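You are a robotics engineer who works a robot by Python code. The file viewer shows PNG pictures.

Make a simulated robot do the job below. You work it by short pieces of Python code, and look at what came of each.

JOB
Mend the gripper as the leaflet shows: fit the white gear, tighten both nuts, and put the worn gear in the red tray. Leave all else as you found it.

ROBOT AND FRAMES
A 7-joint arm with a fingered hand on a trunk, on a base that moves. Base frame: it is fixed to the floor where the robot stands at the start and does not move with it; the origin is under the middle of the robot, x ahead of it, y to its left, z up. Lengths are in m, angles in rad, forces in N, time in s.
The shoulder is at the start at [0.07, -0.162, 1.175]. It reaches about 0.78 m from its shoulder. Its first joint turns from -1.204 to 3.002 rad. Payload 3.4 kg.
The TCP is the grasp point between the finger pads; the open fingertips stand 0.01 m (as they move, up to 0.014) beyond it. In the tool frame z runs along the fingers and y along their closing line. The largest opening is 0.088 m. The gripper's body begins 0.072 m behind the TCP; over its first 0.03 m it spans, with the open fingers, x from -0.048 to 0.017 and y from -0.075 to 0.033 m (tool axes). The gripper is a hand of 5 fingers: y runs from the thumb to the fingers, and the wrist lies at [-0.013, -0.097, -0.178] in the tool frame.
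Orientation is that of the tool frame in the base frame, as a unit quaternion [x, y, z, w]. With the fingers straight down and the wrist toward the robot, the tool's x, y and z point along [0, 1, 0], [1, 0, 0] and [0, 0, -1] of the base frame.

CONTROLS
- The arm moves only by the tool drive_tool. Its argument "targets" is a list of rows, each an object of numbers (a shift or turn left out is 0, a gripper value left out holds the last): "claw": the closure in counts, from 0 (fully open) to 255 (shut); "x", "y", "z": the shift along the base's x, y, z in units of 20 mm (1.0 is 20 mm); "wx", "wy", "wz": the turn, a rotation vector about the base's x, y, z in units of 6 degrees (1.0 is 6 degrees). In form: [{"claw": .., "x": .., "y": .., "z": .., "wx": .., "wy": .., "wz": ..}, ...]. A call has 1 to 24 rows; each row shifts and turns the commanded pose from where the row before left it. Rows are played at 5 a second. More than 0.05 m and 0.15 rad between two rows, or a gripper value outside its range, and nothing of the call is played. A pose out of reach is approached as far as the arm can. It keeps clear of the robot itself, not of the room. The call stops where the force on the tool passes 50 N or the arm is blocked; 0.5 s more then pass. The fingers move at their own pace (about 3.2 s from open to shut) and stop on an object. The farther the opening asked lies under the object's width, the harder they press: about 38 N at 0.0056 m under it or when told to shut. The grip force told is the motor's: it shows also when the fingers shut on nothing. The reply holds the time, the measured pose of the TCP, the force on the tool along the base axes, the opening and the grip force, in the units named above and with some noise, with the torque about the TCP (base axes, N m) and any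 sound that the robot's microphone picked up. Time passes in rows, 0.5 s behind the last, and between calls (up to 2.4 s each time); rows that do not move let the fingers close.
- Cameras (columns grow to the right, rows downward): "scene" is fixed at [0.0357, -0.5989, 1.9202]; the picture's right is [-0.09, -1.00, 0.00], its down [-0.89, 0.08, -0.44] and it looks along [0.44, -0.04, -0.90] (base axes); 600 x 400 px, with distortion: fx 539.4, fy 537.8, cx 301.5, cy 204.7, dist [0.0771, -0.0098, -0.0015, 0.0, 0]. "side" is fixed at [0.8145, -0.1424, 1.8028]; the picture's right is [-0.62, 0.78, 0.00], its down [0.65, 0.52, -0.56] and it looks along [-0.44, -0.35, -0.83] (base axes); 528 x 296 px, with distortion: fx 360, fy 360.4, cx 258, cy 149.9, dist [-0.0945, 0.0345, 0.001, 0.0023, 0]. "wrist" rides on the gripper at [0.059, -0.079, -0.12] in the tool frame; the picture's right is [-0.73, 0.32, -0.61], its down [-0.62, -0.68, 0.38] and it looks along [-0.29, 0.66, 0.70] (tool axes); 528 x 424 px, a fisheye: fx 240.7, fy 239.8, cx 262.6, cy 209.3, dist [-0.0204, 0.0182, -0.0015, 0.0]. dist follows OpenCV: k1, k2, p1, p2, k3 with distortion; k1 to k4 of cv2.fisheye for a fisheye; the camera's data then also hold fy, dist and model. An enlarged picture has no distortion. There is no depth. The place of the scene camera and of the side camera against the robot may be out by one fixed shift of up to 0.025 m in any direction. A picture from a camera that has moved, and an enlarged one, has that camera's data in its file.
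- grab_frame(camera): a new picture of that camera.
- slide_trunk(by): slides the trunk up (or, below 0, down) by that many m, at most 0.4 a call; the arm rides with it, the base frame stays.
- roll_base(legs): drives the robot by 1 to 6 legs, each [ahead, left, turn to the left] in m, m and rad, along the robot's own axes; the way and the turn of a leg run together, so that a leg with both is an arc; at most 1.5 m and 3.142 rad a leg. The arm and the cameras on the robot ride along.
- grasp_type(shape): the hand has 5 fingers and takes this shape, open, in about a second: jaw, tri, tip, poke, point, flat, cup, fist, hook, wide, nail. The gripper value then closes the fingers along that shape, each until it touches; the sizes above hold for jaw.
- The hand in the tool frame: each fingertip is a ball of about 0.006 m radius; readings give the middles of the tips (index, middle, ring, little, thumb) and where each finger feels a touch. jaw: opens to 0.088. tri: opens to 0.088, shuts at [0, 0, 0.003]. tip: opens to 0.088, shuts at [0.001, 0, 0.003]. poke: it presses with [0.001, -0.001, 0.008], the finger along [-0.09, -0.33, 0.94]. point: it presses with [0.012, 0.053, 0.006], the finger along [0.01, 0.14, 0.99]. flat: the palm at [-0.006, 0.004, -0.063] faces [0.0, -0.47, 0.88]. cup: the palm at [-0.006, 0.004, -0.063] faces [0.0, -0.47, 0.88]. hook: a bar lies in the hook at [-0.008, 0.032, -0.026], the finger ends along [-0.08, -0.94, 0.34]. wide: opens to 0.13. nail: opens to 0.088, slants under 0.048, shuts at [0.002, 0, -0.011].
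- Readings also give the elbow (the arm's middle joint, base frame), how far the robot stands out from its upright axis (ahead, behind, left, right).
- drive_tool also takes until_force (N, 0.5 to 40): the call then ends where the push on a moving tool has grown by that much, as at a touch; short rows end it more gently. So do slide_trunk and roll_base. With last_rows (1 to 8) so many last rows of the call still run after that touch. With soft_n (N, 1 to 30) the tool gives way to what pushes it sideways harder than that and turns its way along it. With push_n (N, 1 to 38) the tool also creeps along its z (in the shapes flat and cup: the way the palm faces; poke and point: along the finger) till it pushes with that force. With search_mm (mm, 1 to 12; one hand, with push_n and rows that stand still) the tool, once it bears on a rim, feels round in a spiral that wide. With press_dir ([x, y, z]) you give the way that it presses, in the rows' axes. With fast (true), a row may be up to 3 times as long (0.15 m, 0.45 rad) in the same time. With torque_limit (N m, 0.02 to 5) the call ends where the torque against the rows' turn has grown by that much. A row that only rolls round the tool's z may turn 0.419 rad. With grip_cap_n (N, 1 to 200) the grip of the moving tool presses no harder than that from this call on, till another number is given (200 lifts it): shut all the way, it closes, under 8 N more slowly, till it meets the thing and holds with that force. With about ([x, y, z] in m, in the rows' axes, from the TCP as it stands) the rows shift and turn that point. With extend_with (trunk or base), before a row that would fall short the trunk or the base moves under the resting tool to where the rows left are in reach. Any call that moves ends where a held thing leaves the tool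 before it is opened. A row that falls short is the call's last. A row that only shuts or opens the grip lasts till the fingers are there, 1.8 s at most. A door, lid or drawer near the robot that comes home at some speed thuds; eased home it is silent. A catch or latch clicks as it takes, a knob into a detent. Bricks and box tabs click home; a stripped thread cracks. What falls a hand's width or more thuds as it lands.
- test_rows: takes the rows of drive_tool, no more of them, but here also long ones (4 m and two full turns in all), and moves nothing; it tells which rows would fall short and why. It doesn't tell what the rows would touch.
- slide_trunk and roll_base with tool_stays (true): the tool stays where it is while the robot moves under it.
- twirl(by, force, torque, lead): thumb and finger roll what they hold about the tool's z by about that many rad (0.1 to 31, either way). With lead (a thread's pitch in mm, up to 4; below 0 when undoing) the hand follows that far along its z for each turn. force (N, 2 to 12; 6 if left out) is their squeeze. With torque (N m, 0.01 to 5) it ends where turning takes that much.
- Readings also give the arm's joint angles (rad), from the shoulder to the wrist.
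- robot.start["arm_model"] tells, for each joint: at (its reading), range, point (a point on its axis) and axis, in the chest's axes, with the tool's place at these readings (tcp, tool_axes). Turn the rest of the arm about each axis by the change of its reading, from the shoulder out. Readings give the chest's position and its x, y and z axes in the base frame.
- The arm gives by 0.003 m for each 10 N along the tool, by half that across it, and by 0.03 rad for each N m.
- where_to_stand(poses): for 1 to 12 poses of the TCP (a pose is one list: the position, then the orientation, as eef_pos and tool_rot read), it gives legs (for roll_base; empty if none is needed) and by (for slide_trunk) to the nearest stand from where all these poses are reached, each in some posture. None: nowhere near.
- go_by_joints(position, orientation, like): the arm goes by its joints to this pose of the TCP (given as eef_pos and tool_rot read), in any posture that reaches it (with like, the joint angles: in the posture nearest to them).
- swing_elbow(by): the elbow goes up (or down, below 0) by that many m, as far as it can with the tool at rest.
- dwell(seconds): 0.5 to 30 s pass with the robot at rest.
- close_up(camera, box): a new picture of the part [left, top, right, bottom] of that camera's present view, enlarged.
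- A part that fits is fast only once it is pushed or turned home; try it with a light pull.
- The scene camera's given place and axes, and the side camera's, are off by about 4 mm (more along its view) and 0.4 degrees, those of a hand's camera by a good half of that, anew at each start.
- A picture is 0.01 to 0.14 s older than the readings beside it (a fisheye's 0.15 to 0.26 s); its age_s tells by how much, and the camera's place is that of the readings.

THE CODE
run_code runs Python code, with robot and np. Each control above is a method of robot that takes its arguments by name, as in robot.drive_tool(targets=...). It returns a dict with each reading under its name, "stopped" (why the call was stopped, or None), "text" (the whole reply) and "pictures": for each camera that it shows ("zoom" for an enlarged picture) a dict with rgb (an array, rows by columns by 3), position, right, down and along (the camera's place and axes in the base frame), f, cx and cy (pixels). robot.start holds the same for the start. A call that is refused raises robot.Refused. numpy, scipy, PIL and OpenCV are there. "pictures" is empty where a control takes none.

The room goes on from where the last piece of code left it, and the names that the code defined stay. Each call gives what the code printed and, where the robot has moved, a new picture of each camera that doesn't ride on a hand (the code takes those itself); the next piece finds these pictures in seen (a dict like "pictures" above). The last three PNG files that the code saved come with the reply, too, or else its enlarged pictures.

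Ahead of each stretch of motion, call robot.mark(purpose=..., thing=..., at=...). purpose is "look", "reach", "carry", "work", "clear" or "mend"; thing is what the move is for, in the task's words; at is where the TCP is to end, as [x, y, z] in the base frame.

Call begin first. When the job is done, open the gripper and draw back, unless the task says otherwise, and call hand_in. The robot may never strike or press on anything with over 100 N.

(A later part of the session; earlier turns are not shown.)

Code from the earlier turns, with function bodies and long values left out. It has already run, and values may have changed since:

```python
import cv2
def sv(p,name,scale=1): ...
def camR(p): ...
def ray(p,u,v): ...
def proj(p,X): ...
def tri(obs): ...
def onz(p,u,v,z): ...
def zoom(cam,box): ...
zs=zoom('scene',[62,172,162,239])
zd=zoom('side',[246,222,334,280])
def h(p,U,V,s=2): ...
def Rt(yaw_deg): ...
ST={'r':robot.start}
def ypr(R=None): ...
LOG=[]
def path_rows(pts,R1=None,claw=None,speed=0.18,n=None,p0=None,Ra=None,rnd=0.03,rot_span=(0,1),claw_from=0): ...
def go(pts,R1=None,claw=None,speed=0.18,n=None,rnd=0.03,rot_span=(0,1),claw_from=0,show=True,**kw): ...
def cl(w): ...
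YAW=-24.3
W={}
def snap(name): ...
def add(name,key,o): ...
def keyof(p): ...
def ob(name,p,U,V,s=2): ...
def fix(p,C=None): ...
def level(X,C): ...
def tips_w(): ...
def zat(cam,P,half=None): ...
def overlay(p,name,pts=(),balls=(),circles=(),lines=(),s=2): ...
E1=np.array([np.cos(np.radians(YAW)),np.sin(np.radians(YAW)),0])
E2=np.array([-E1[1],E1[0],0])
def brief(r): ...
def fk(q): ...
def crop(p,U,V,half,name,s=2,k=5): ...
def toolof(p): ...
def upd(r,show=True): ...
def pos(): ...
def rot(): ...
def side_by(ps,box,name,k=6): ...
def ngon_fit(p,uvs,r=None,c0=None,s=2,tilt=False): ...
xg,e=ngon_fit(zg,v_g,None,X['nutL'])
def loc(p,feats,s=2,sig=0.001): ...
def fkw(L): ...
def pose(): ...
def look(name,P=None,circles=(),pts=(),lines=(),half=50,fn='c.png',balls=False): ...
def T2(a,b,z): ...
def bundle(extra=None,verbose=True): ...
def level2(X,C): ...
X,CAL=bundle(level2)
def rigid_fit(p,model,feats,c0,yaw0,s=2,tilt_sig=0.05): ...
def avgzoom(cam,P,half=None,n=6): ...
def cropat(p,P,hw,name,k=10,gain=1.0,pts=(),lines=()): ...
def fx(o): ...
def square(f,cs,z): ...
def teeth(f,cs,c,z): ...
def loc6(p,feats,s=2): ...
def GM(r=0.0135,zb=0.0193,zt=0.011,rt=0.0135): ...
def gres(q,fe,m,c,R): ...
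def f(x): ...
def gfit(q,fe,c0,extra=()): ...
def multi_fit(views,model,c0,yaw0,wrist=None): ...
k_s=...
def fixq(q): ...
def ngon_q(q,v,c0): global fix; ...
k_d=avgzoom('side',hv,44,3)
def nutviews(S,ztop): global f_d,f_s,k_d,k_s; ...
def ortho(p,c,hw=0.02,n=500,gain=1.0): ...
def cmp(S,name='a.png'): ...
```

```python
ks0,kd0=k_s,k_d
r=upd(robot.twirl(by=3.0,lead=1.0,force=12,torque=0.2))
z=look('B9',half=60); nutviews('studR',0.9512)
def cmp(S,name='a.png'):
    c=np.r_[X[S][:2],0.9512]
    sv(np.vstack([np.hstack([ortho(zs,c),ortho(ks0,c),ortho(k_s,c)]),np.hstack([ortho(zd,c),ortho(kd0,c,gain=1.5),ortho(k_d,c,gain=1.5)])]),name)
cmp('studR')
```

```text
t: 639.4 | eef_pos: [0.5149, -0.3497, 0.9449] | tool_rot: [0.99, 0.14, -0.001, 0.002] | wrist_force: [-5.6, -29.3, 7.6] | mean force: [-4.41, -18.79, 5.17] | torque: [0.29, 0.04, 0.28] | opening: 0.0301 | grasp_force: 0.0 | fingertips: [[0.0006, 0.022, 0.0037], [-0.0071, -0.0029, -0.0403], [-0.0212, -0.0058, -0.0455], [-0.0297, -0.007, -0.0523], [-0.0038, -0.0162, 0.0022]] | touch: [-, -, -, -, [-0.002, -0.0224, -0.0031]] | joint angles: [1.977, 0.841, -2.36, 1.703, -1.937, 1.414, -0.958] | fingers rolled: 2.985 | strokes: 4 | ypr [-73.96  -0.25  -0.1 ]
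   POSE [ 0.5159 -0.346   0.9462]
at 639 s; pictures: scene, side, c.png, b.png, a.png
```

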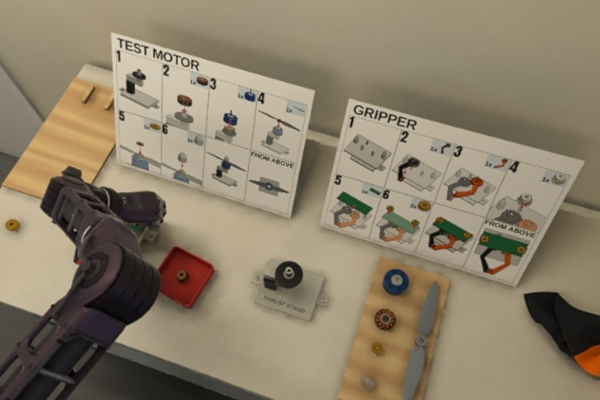

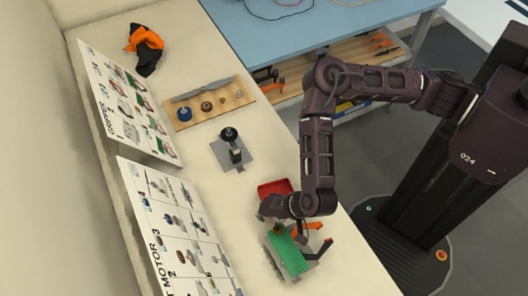

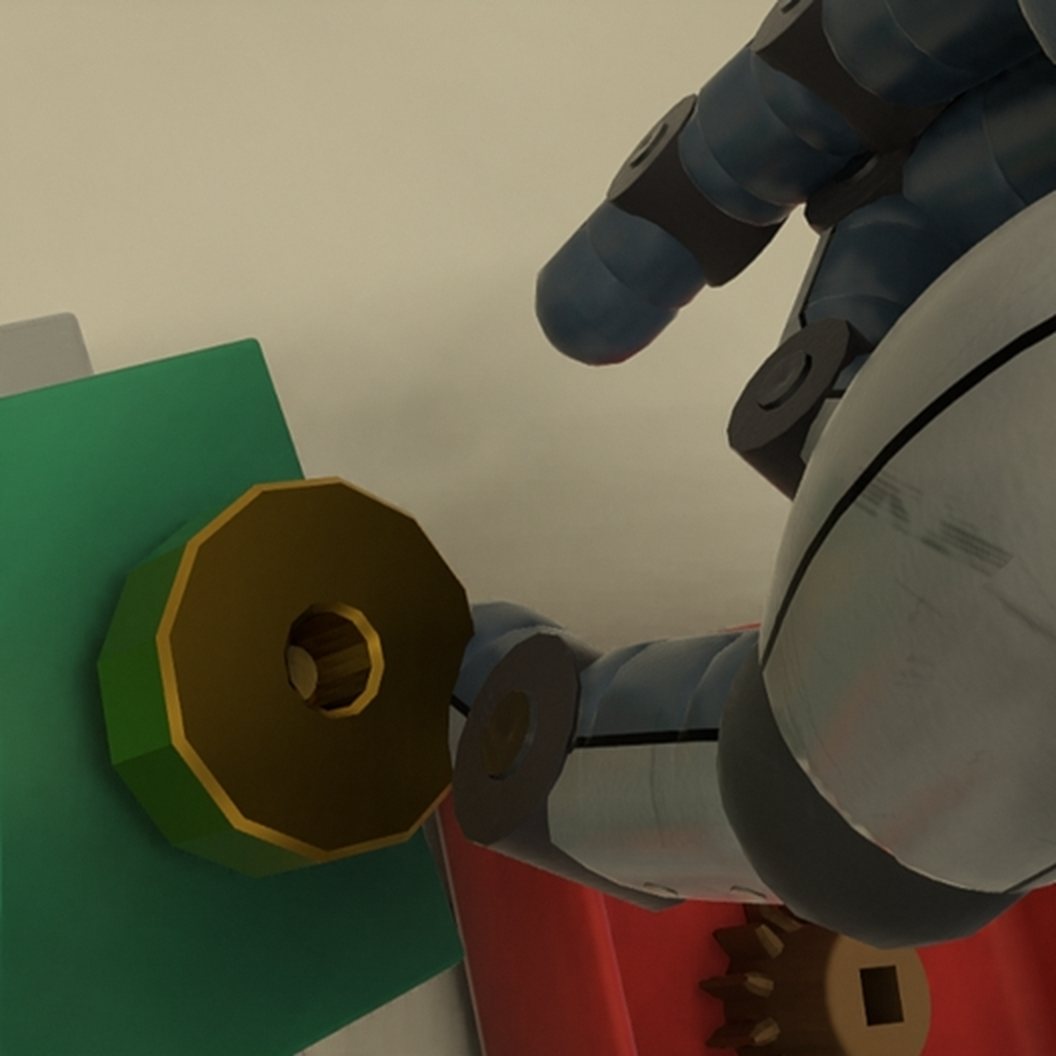

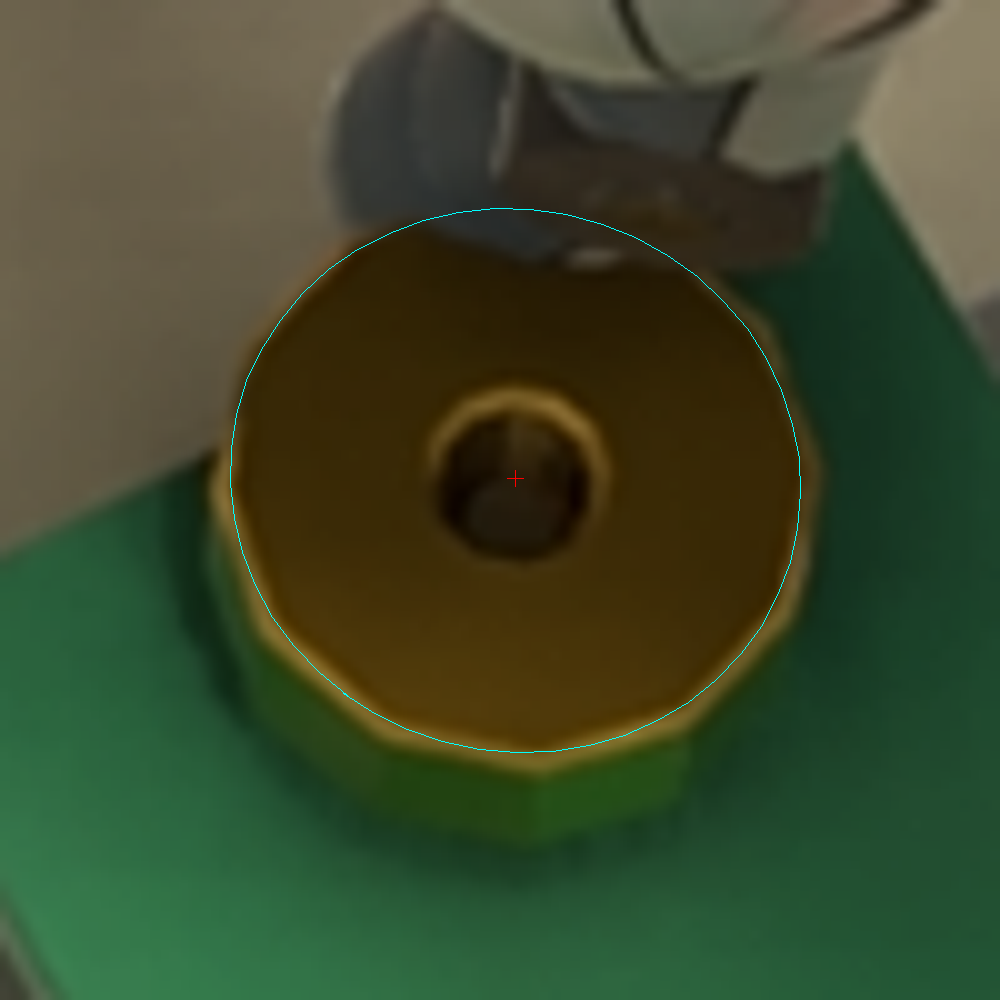

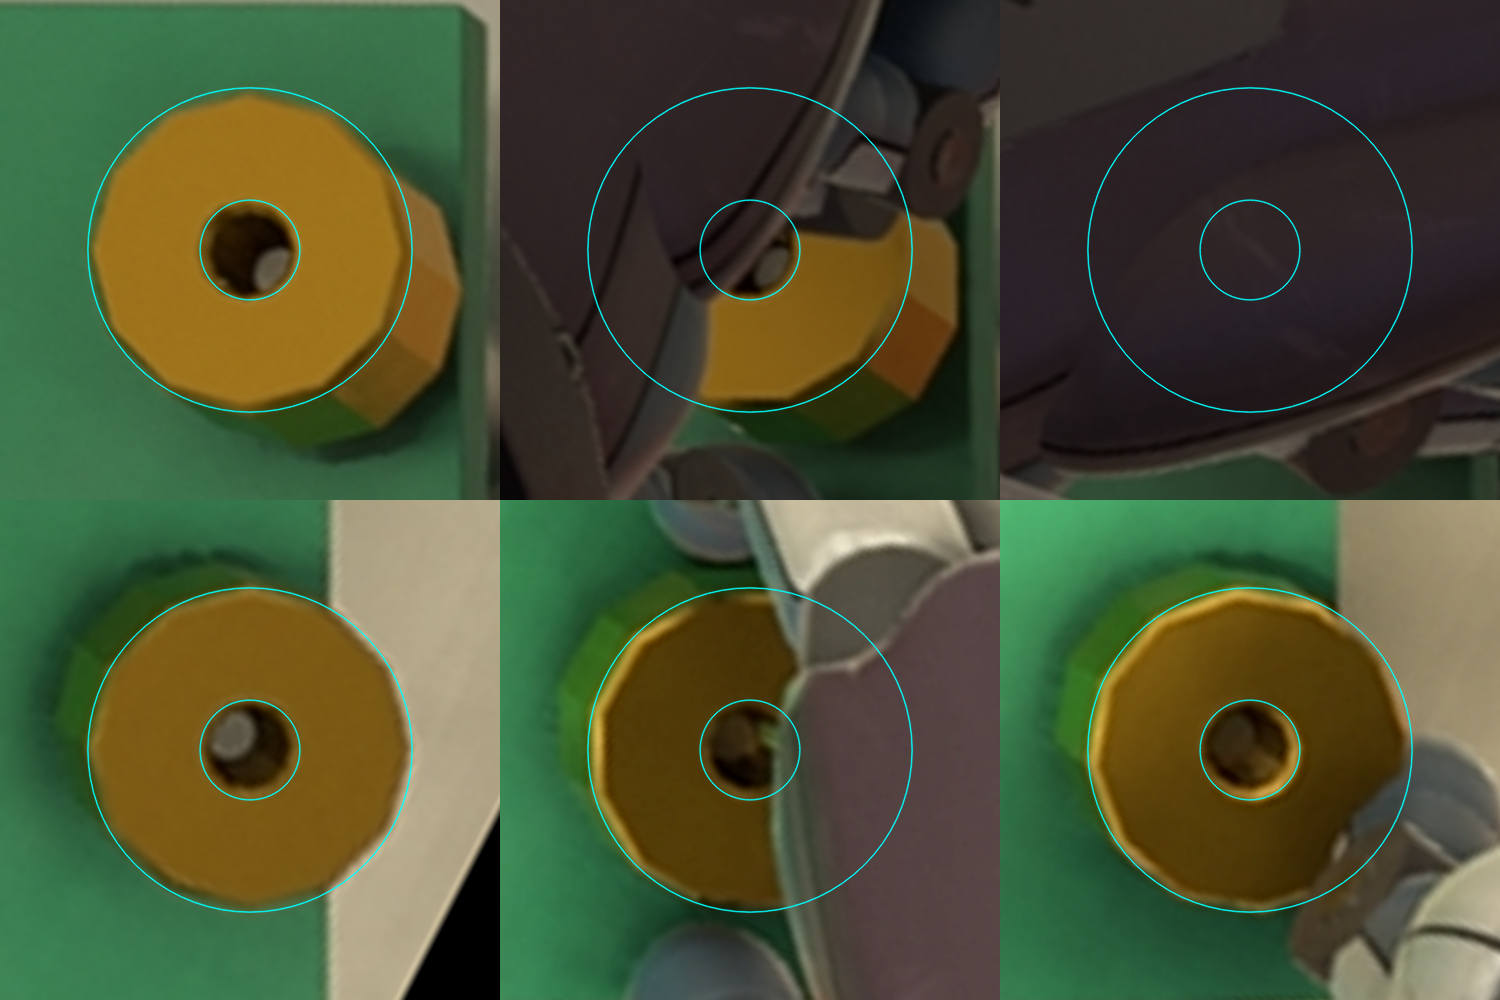

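```python
print(LOG[-1]['text'])
robot.mark(purpose='mend',thing='right nut',at=list(pos()+[-0.002,-0.012,0.004]))
r=upd(robot.drive_tool(targets=[{'x':-0.04,'y':-0.22,'z':0.06}]*3))
z=look('B10',half=70)
```

```text
t: 639.4
eef_pos: [0.5149, -0.3497, 0.9449]
tool_rot: [0.99, 0.14, -0.001, 0.002]
wrist_force: [-5.6, -29.3, 7.6]
mean force: [-4.41, -18.79, 5.17]
torque: [0.29, 0.04, 0.28]
opening: 0.0301
grasp_force: 0.0
shape: tip
fingertips: [[0.0006, 0.022, 0.0037], [-0.0071, -0.0029, -0.0403], [-0.0212, -0.0058, -0.0455], [-0.0297, -0.007, -0.0523], [-0.0038, -0.0162, 0.0022]]
touch: [-, -, -, -, [-0.002, -0.0224, -0.0031]]
joint angles: [1.977, 0.841, -2.36, 1.703, -1.937, 1.414, -0.958]
elbow: [0.2802, -0.377, 1.2463]
trunk travel left (down, up): [-0.66, 0.28]
robot x, y, heading: [0.001, -0.0037, -0.004]
stands out: [0.564, 0.261, 0.261, 0.465]
chest position: [-0.0013, -0.0098, 1.1751]
chest axes: [[1.0, -0.0008, 0.0013], [0.0007, 1.0, 0.0078], [-0.0014, -0.0078, 1.0]]
fingers rolled: 2.985
strokes: 4
t: 640.5 | eef_pos: [0.5131, -0.3594, 0.9495] | tool_rot: [0.99, 0.142, -0.002, 0.003] | wrist_force: [-3.3, 1.6, 0.4] | torque: [-0.05, 0.03, 0.09] | opening: 0.0444 | grasp_force: 0.0 | fingertips: [[0.0006, 0.022, 0.0037], [-0.0071, -0.0029, -0.0403], [-0.0212, -0.0058, -0.0455], [-0.0297, -0.007, -0.0523], [-0.0029, -0.037, 0.0017]] | touch: [-, -, -, -, [0.003, -0.0361, 0.0001]] | joint angles: [1.995, 0.885, -2.368, 1.702, -1.953, 1.401, -1.0] | ypr [-73.67  -0.41  -0.23]
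   POSE [ 0.5139 -0.3587  0.9507]
at 641 s; pictures: scene, side, c.png
```

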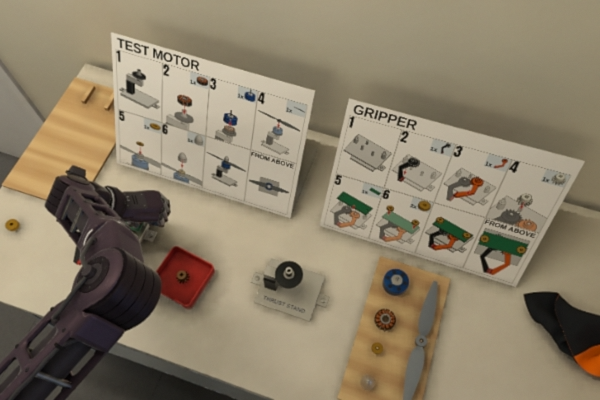

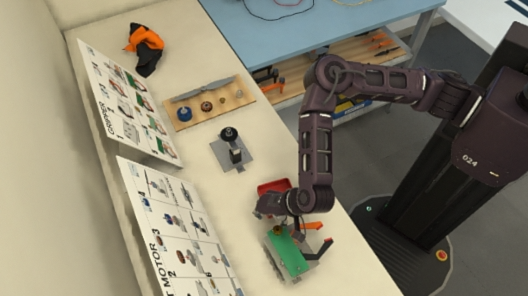

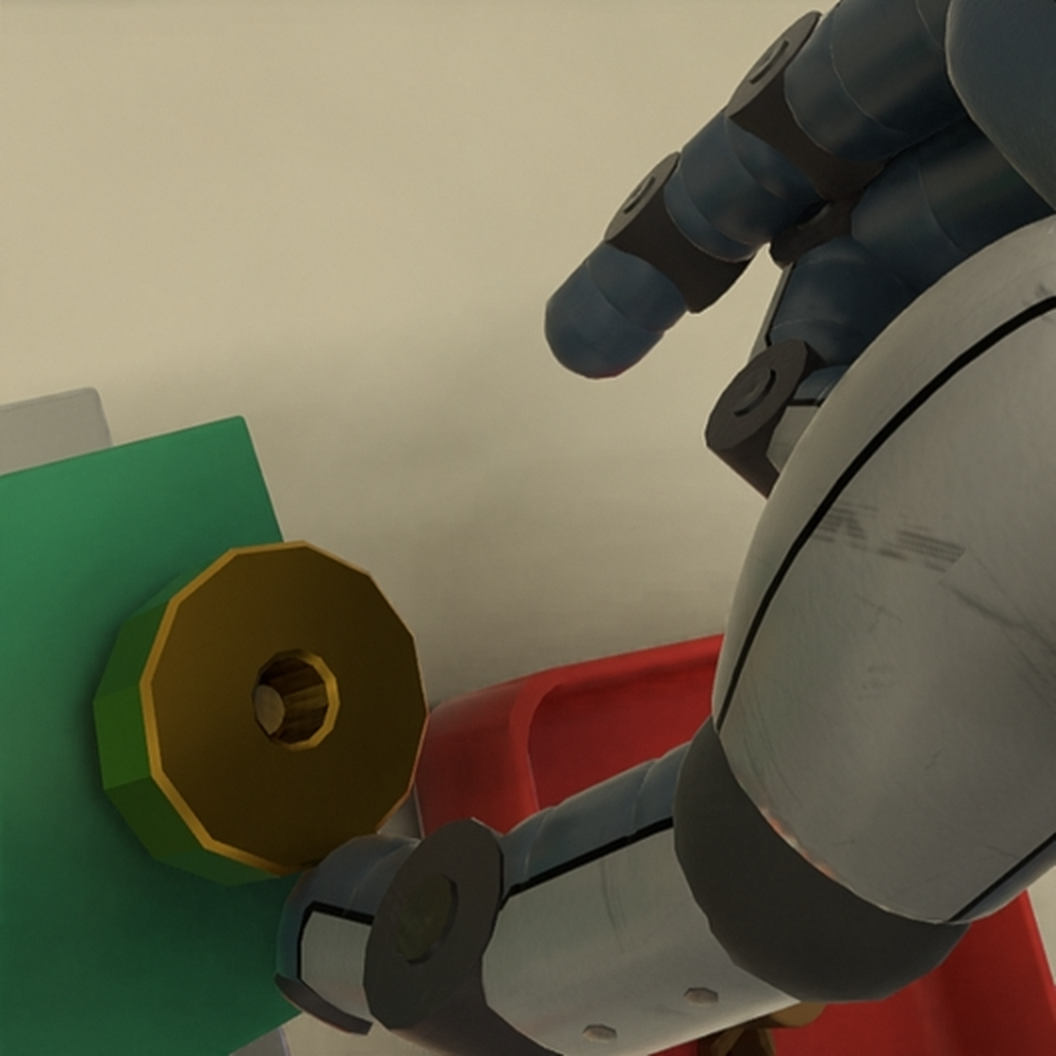

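```python
gR=np.r_[X['studR'][:2],0.9495]+0.0008*E1
robot.mark(purpose='mend',thing='right nut',at=list(gR))
go([pos()+[-0.005,-0.002,0.004],pos()+[-0.005,-0.002,0.032],gR+[0,0,0.032],gR+[0,0,0.018]],Rt(YAW),claw=cl(0.036),claw_from=5,rnd=0.012,rot_span=(0.3,0.95),n=16)
z=look('B11',half=70,circles=[(X['nutR'],0.0122)],pts=[X['nutR'],X['cBR'],X['cFR']],balls=True); ks0,kd0=k_s,k_d; nutviews('studR',0.9512); cmp('studR')
print(ST['r']['robot x, y, heading'],ST['r']['chest position'],ST['r']['chest axes'])
```

```text
t: 644.1 | eef_pos: [0.5202, -0.3263, 0.9661] | tool_rot: [0.841, 0.541, -0.003, 0.001] | wrist_force: [-0.6, 1.0, 0.2] | torque: [-0.02, 0.03, 0.01] | opening: 0.035 | grasp_force: 0.1 | fingertips: [[0.0001, 0.0233, 0.0028], [-0.0071, -0.0029, -0.0403], [-0.0212, -0.0058, -0.0455], [-0.0297, -0.007, -0.0523], [-0.0012, -0.0251, 0.0025]] | joint angles: [1.943, 1.145, -2.149, 1.89, -2.159, 1.091, -1.773] | ypr [-24.56   0.02  -0.32]
   POSE [ 0.5208 -0.3259  0.9675]
[0.001, -0.0035, -0.004] [0.0008, -0.0031, 1.1738] [[1.0, 0.0, -0.0006], [0.0, 1.0, 0.0022], [0.0006, -0.0022, 1.0]]
at 644 s; pictures: scene, side, c.png, b.png, a.png
```

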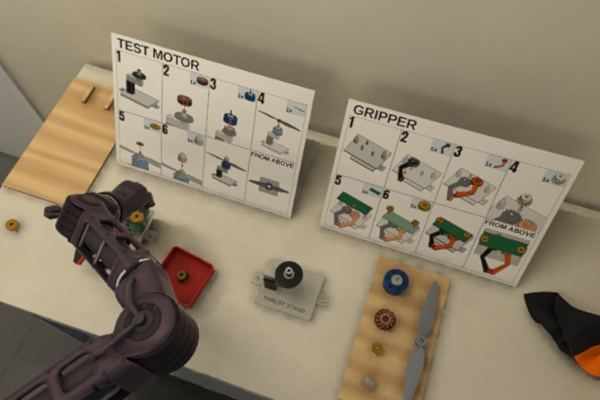

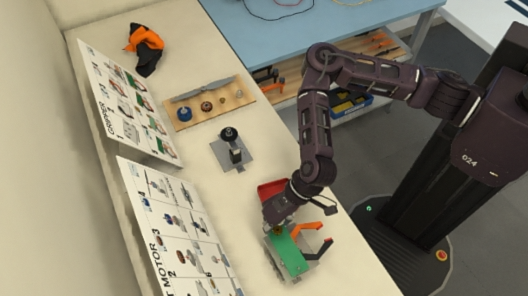

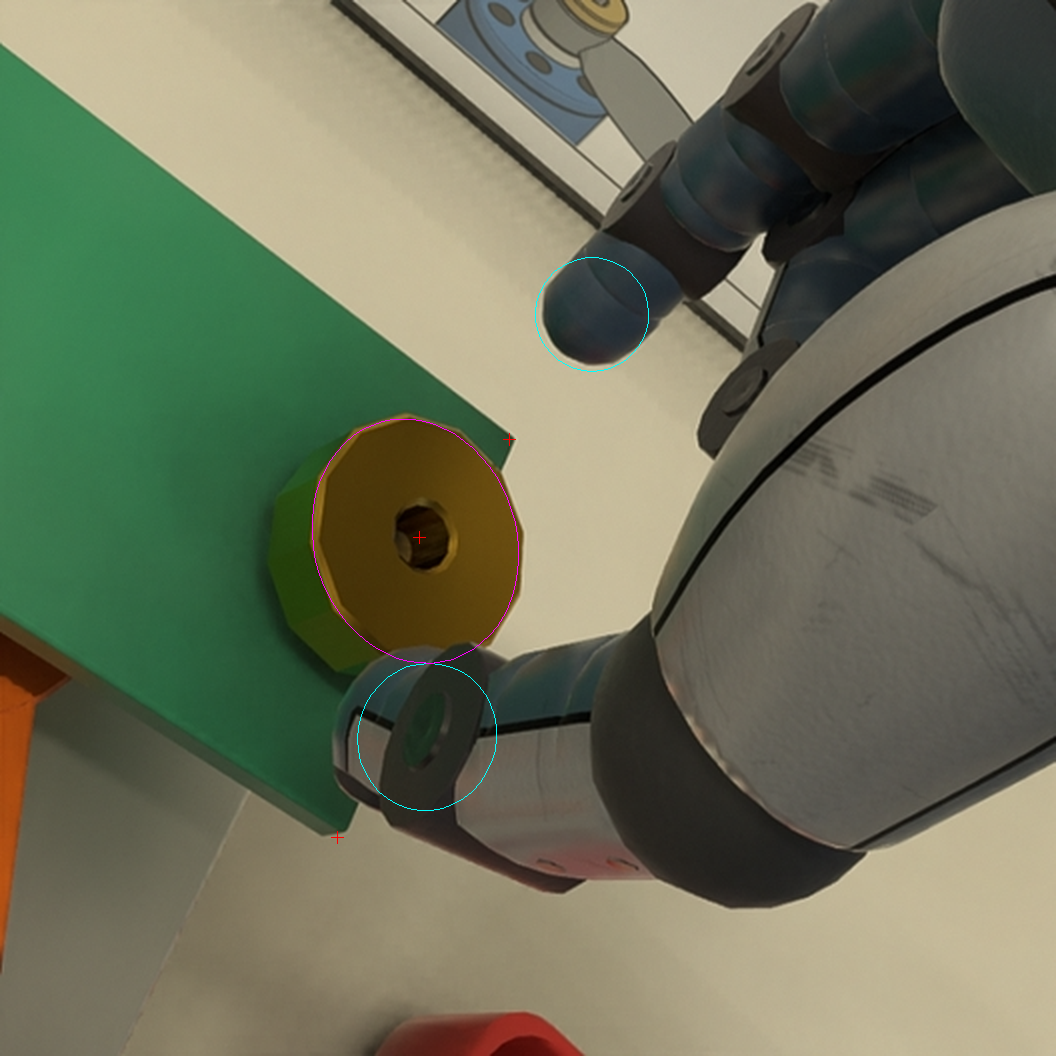

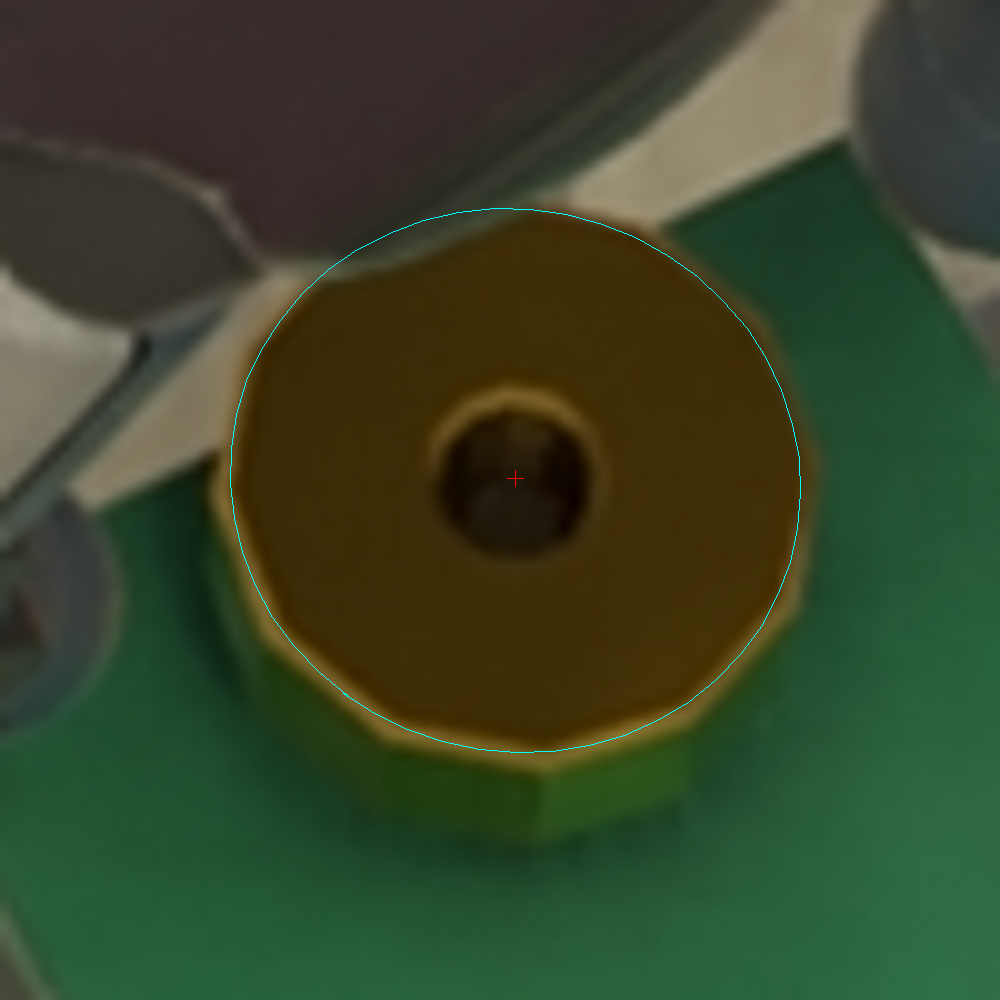

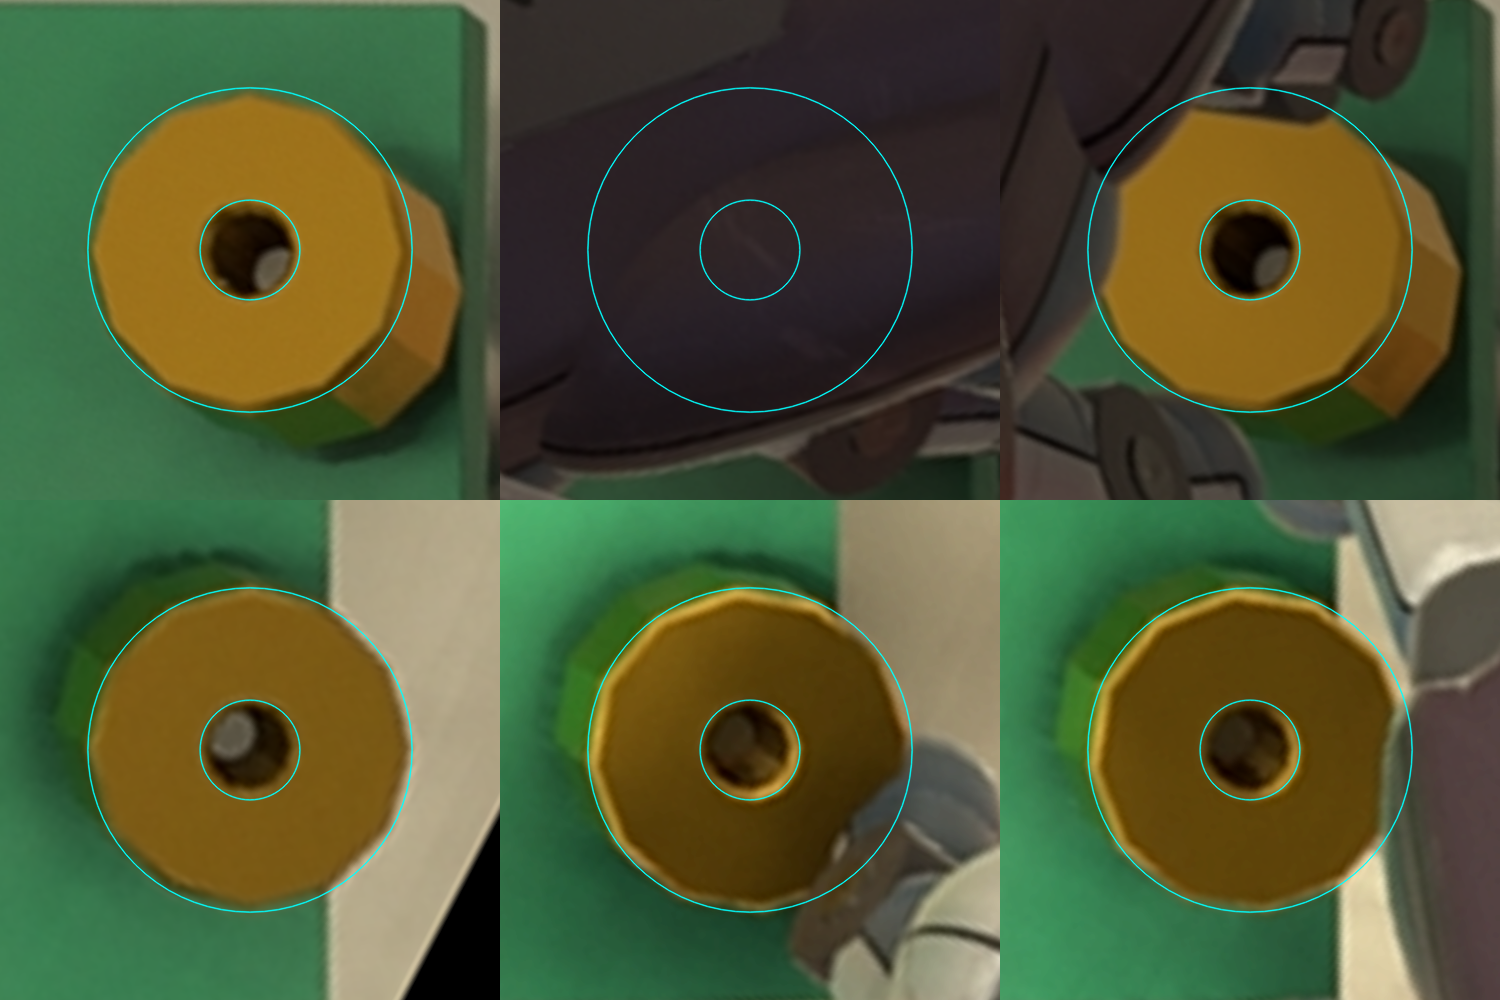

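```python
Pt,Rr,q=loc6(W['B11']['z'],dict(nutR=(425,535)))
go([pos()+(gR-Pt)*[0.85,0.85,0.4],pos()+(gR-Pt)*[0.85,0.85,1]],Rt(YAW),n=5,rnd=0.004)
z=look('B12',half=60,balls=True)
if np.linalg.norm((pos()-gR)[:2])<0.0015:
    robot.mark(purpose='work',thing='right nut',at=list(gR))
    r=upd(robot.twirl(by=2.0,lead=1.0,force=10,torque=0.12))
    ks0,kd0=k_s,k_d; nutviews('studR',0.9512); cmp('studR'); z=look('B13',half=60,fn='b.png')
```

```text
true tool [ 0.5204 -0.3258  0.9659] [-24.56   0.07  -0.27] res 0.06 true-fused [-0.4  0.  -1.6]
t: 645.6 | eef_pos: [0.5187, -0.3244, 0.9502] | tool_rot: [0.839, 0.544, 0.004, -0.001] | wrist_force: [0.1, -0.8, -0.2] | torque: [-0.01, 0.01, 0.02] | opening: 0.035 | grasp_force: 0.1 | fingertips: [[0.0001, 0.0233, 0.0028], [-0.0071, -0.0029, -0.0403], [-0.0212, -0.0058, -0.0455], [-0.0297, -0.007, -0.0523], [-0.0012, -0.0251, 0.0025]] | joint angles: [1.901, 1.15, -2.154, 1.899, -2.206, 1.056, -1.737] | ypr [-24.12  -0.11   0.36]
   POSE [ 0.5185 -0.323   0.9514]
t: 650.6 | eef_pos: [0.5192, -0.3245, 0.9503] | tool_rot: [0.84, 0.543, 0.004, -0.001] | wrist_force: [0.3, -0.4, 0.0] | mean force: [-0.12, -0.2, 0.16] | torque: [0.0, -0.01, 0.0] | opening: 0.0319 | grasp_force: 0.0 | fingertips: [[-0.0009, 0.021, 0.003], [-0.0071, -0.0031, -0.0424], [-0.0217, -0.0072, -0.0472], [-0.0304, -0.0064, -0.0528], [0.0024, -0.0213, 0.0015]] | joint angles: [1.901, 1.148, -2.154, 1.897, -2.204, 1.056, -1.737] | fingers rolled: 0.506 | strokes: 1 | stopped: the twist at the wrist rose to the torque asked for | ypr [-24.19  -0.06   0.33]
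   POSE [ 0.5192 -0.3232  0.9513]
at 651 s; pictures: scene, side, c.png, a.png, b.png
```

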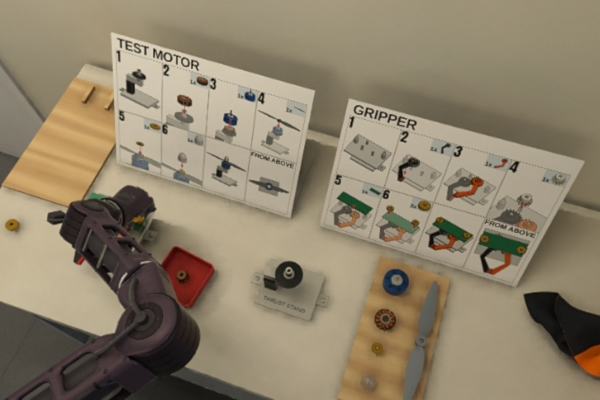

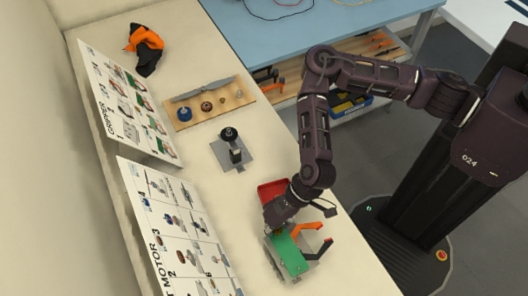

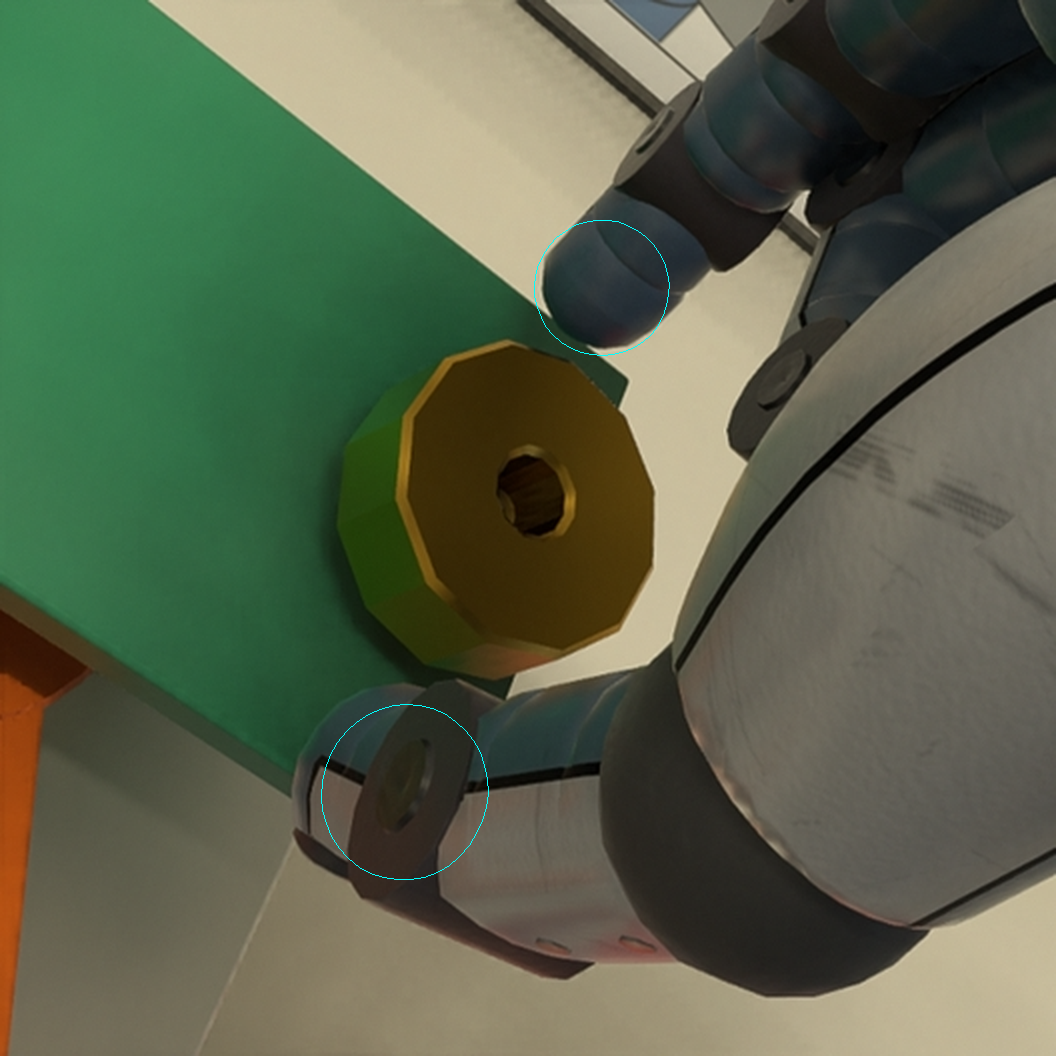

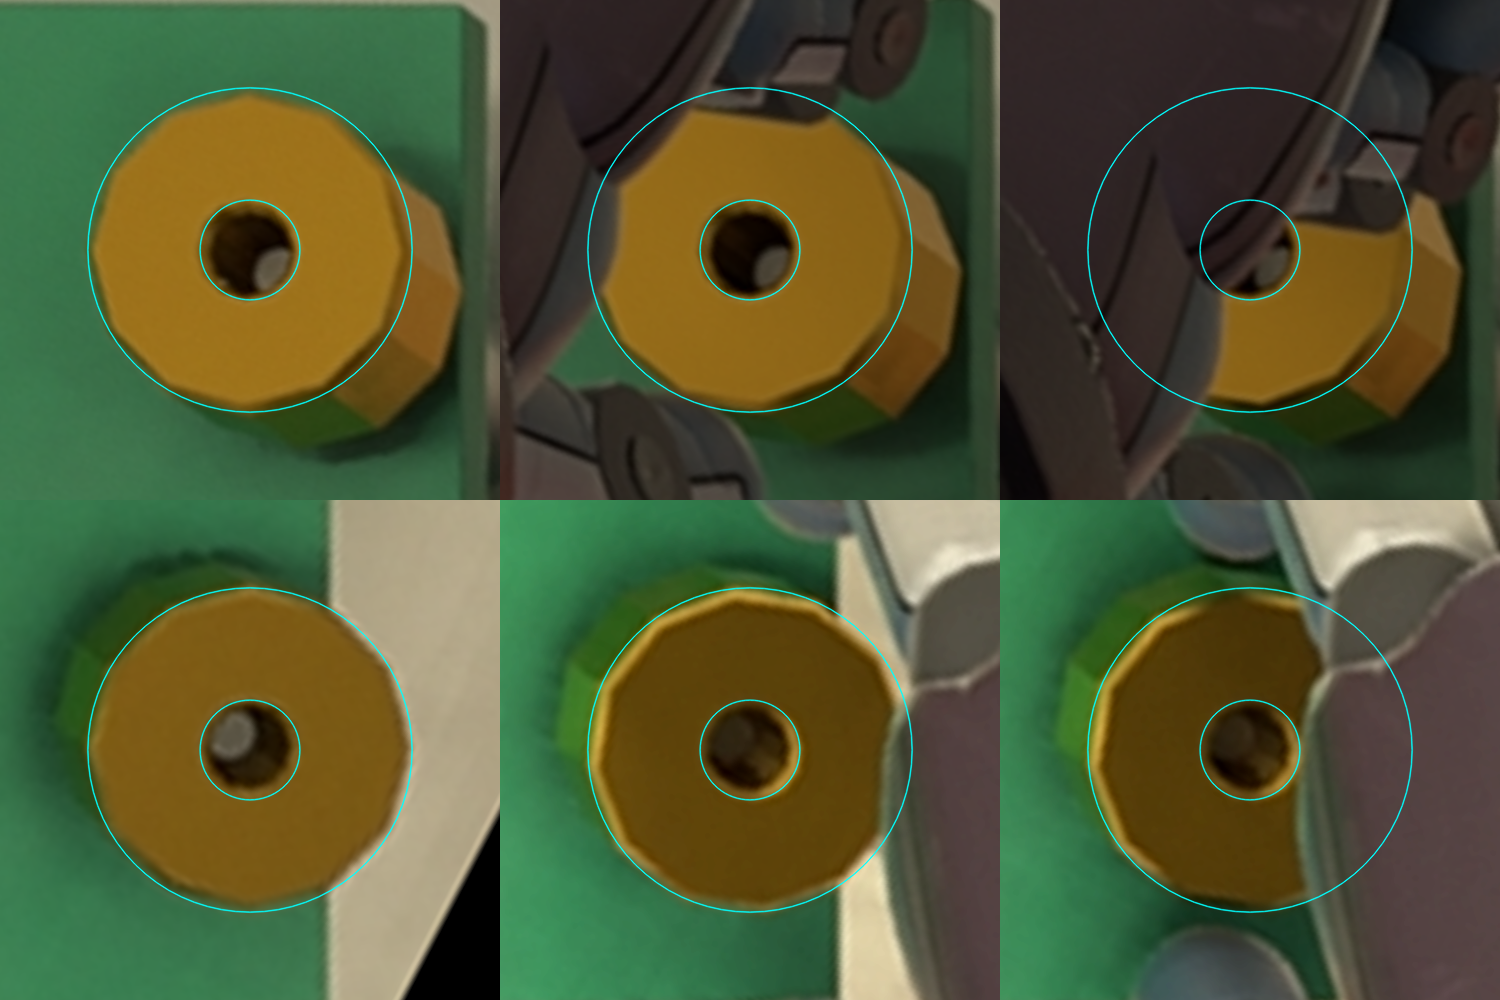

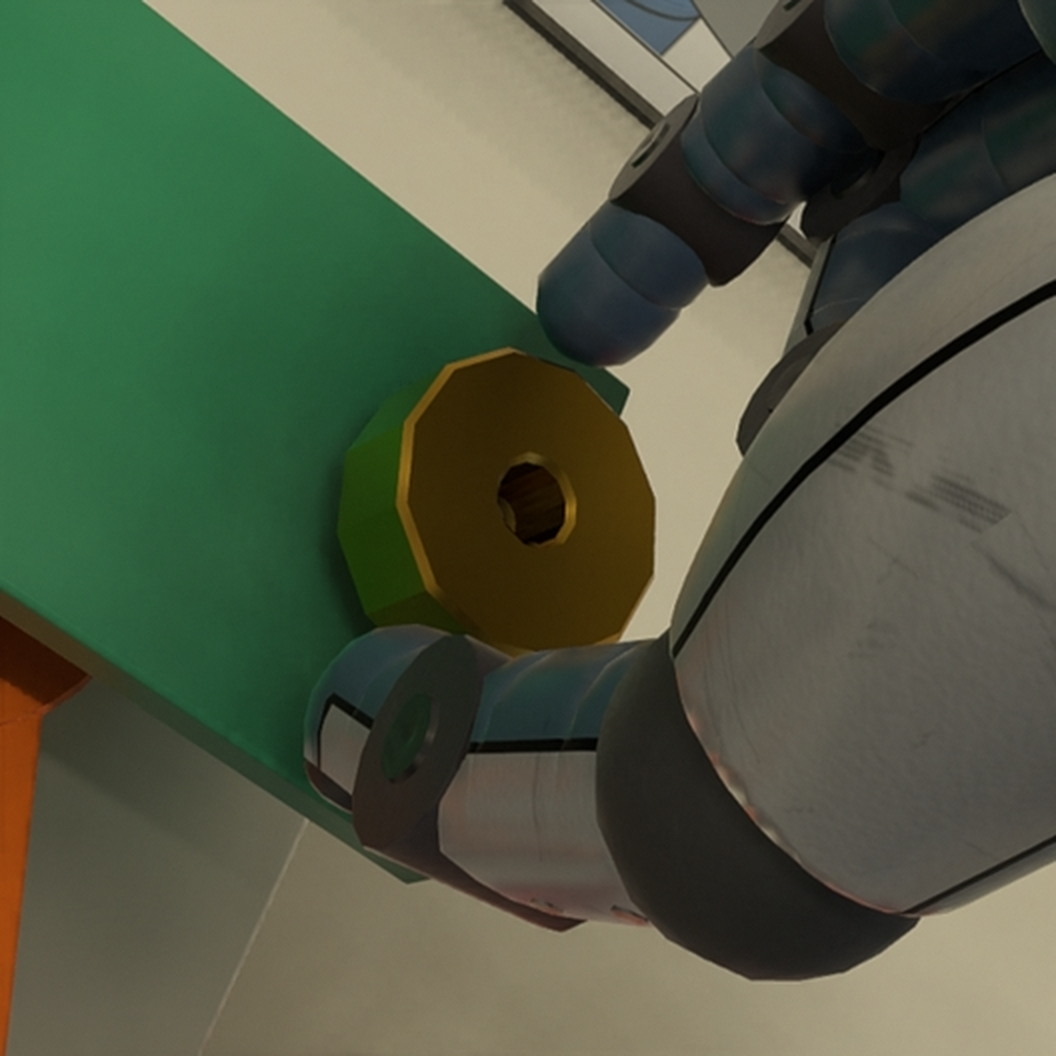

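```python
gA=np.array([X['nutA'][0],X['nutA'][1],0.8645])+0.0003*E1
robot.mark(purpose='reach',thing='left nut',at=list(gA))
go([pos()+[0,0,0.045],T2(0.57,0.10,0.99),gA+[0,0,0.09],gA+[0,0,0.02]],Rt(YAW),speed=0.2,rnd=0.035,claw=cl(0.036),grip_cap_n=10)
z=look('A2',P=X['nutA'],half=60,circles=[(X['nutA'],0.0122)],pts=[X['nutA']])
```

```text
t: 654.0 | eef_pos: [0.565, -0.0403, 0.884] | tool_rot: [0.84, 0.542, 0.0, -0.002] | wrist_force: [-0.5, 0.7, 0.5] | torque: [0.0, 0.01, -0.06] | opening: 0.0372 | grasp_force: 0.1 | fingertips: [[0.0018, 0.0237, 0.0027], [-0.0066, -0.0031, -0.0384], [-0.0212, -0.0056, -0.0459], [-0.0295, -0.0063, -0.0522], [-0.0002, -0.0234, 0.0024]] | joint angles: [1.695, 0.253, -2.154, 1.585, -2.135, 1.201, -1.14] | ypr [-24.28   0.06   0.03]
   POSE [ 0.5651 -0.0399  0.8848]
at 654 s; pictures: scene, side, c.png
```

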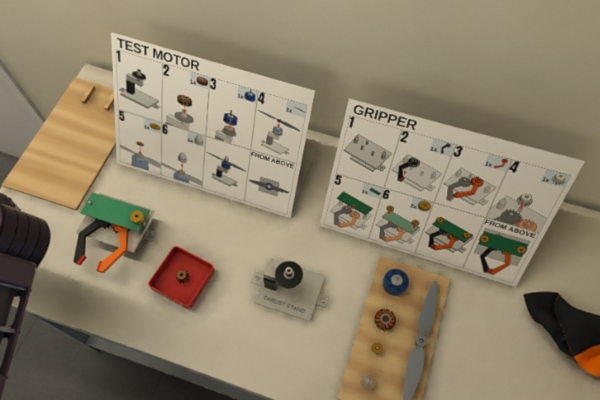

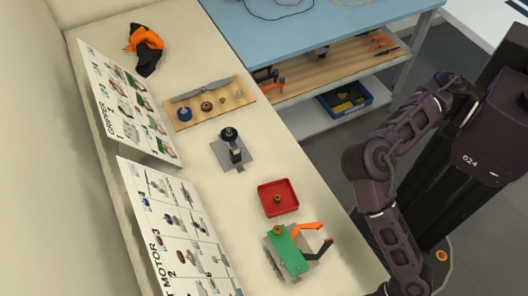

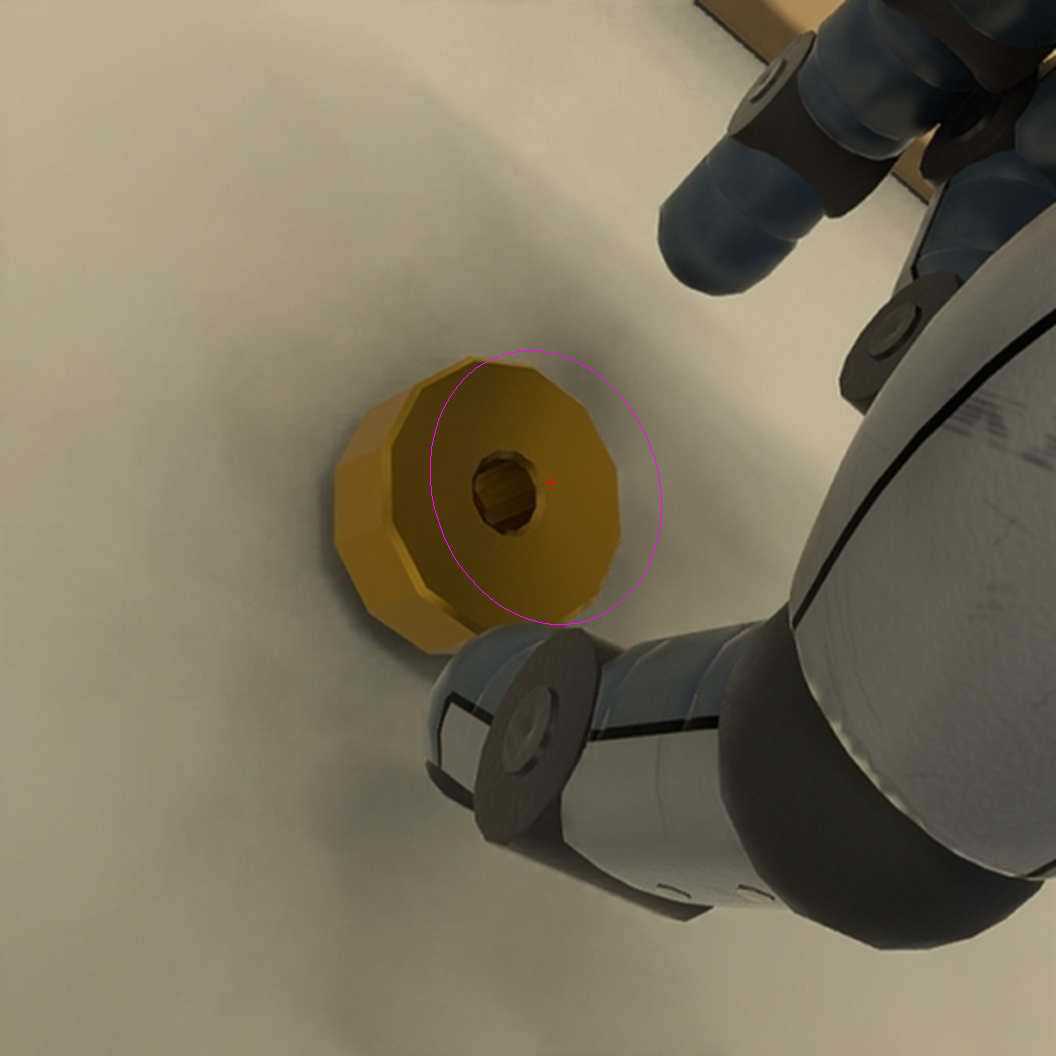

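```python
nb=onz(*h(fix(W['A2']['z']),510,493),0.8662+(ST['Pc'][2]-pos()[2])+0.0005); print(nb,ST['Pc'],pos())
v={0:(392,519),1:(393,447),2:(422,388),3:(474,362),4:(532,368),5:(583,408),6:(616,470),7:(621,540),8:(595,597),11:(426,587)}
x2,e=ngon_fit(W['A2']['z'],v,xg[4],nb); print(x2,e)
d=(nb-ST['Pc'])*[1,1,0]+0.0006*E1; print(d)
tg=pos()+d; tg[2]=0.8645
go([tg+[0,0,0.01],tg],Rt(YAW),n=5,rnd=0.004)
z=look('A3',half=50,balls=True)
```

```text
[ 0.5652 -0.0368  0.8654] [ 0.5655 -0.0389  0.8835] [ 0.5651 -0.0399  0.8848]
[ 0.5657 -0.0378  0.8636  1.9245  0.      0.      0.    ] 0.5128261300556051
[0.0002 0.0019 0.    ]
t: 655.3 | eef_pos: [0.5672, -0.0376, 0.8627] | tool_rot: [0.84, 0.542, 0.0, -0.002] | wrist_force: [-0.7, 0.1, -0.5] | torque: [0.01, -0.02, 0.0] | opening: 0.0372 | grasp_force: 0.0 | fingertips: [[0.0018, 0.0237, 0.0027], [-0.0066, -0.0031, -0.0384], [-0.0212, -0.0056, -0.0459], [-0.0295, -0.0063, -0.0522], [-0.0002, -0.0234, 0.0024]] | joint angles: [1.644, 0.232, -2.168, 1.536, -2.166, 1.176, -1.127] | ypr [-24.32   0.15   0.1 ]
   POSE [ 0.5674 -0.0378  0.8634]
at 655 s; pictures: scene, side, c.png
```

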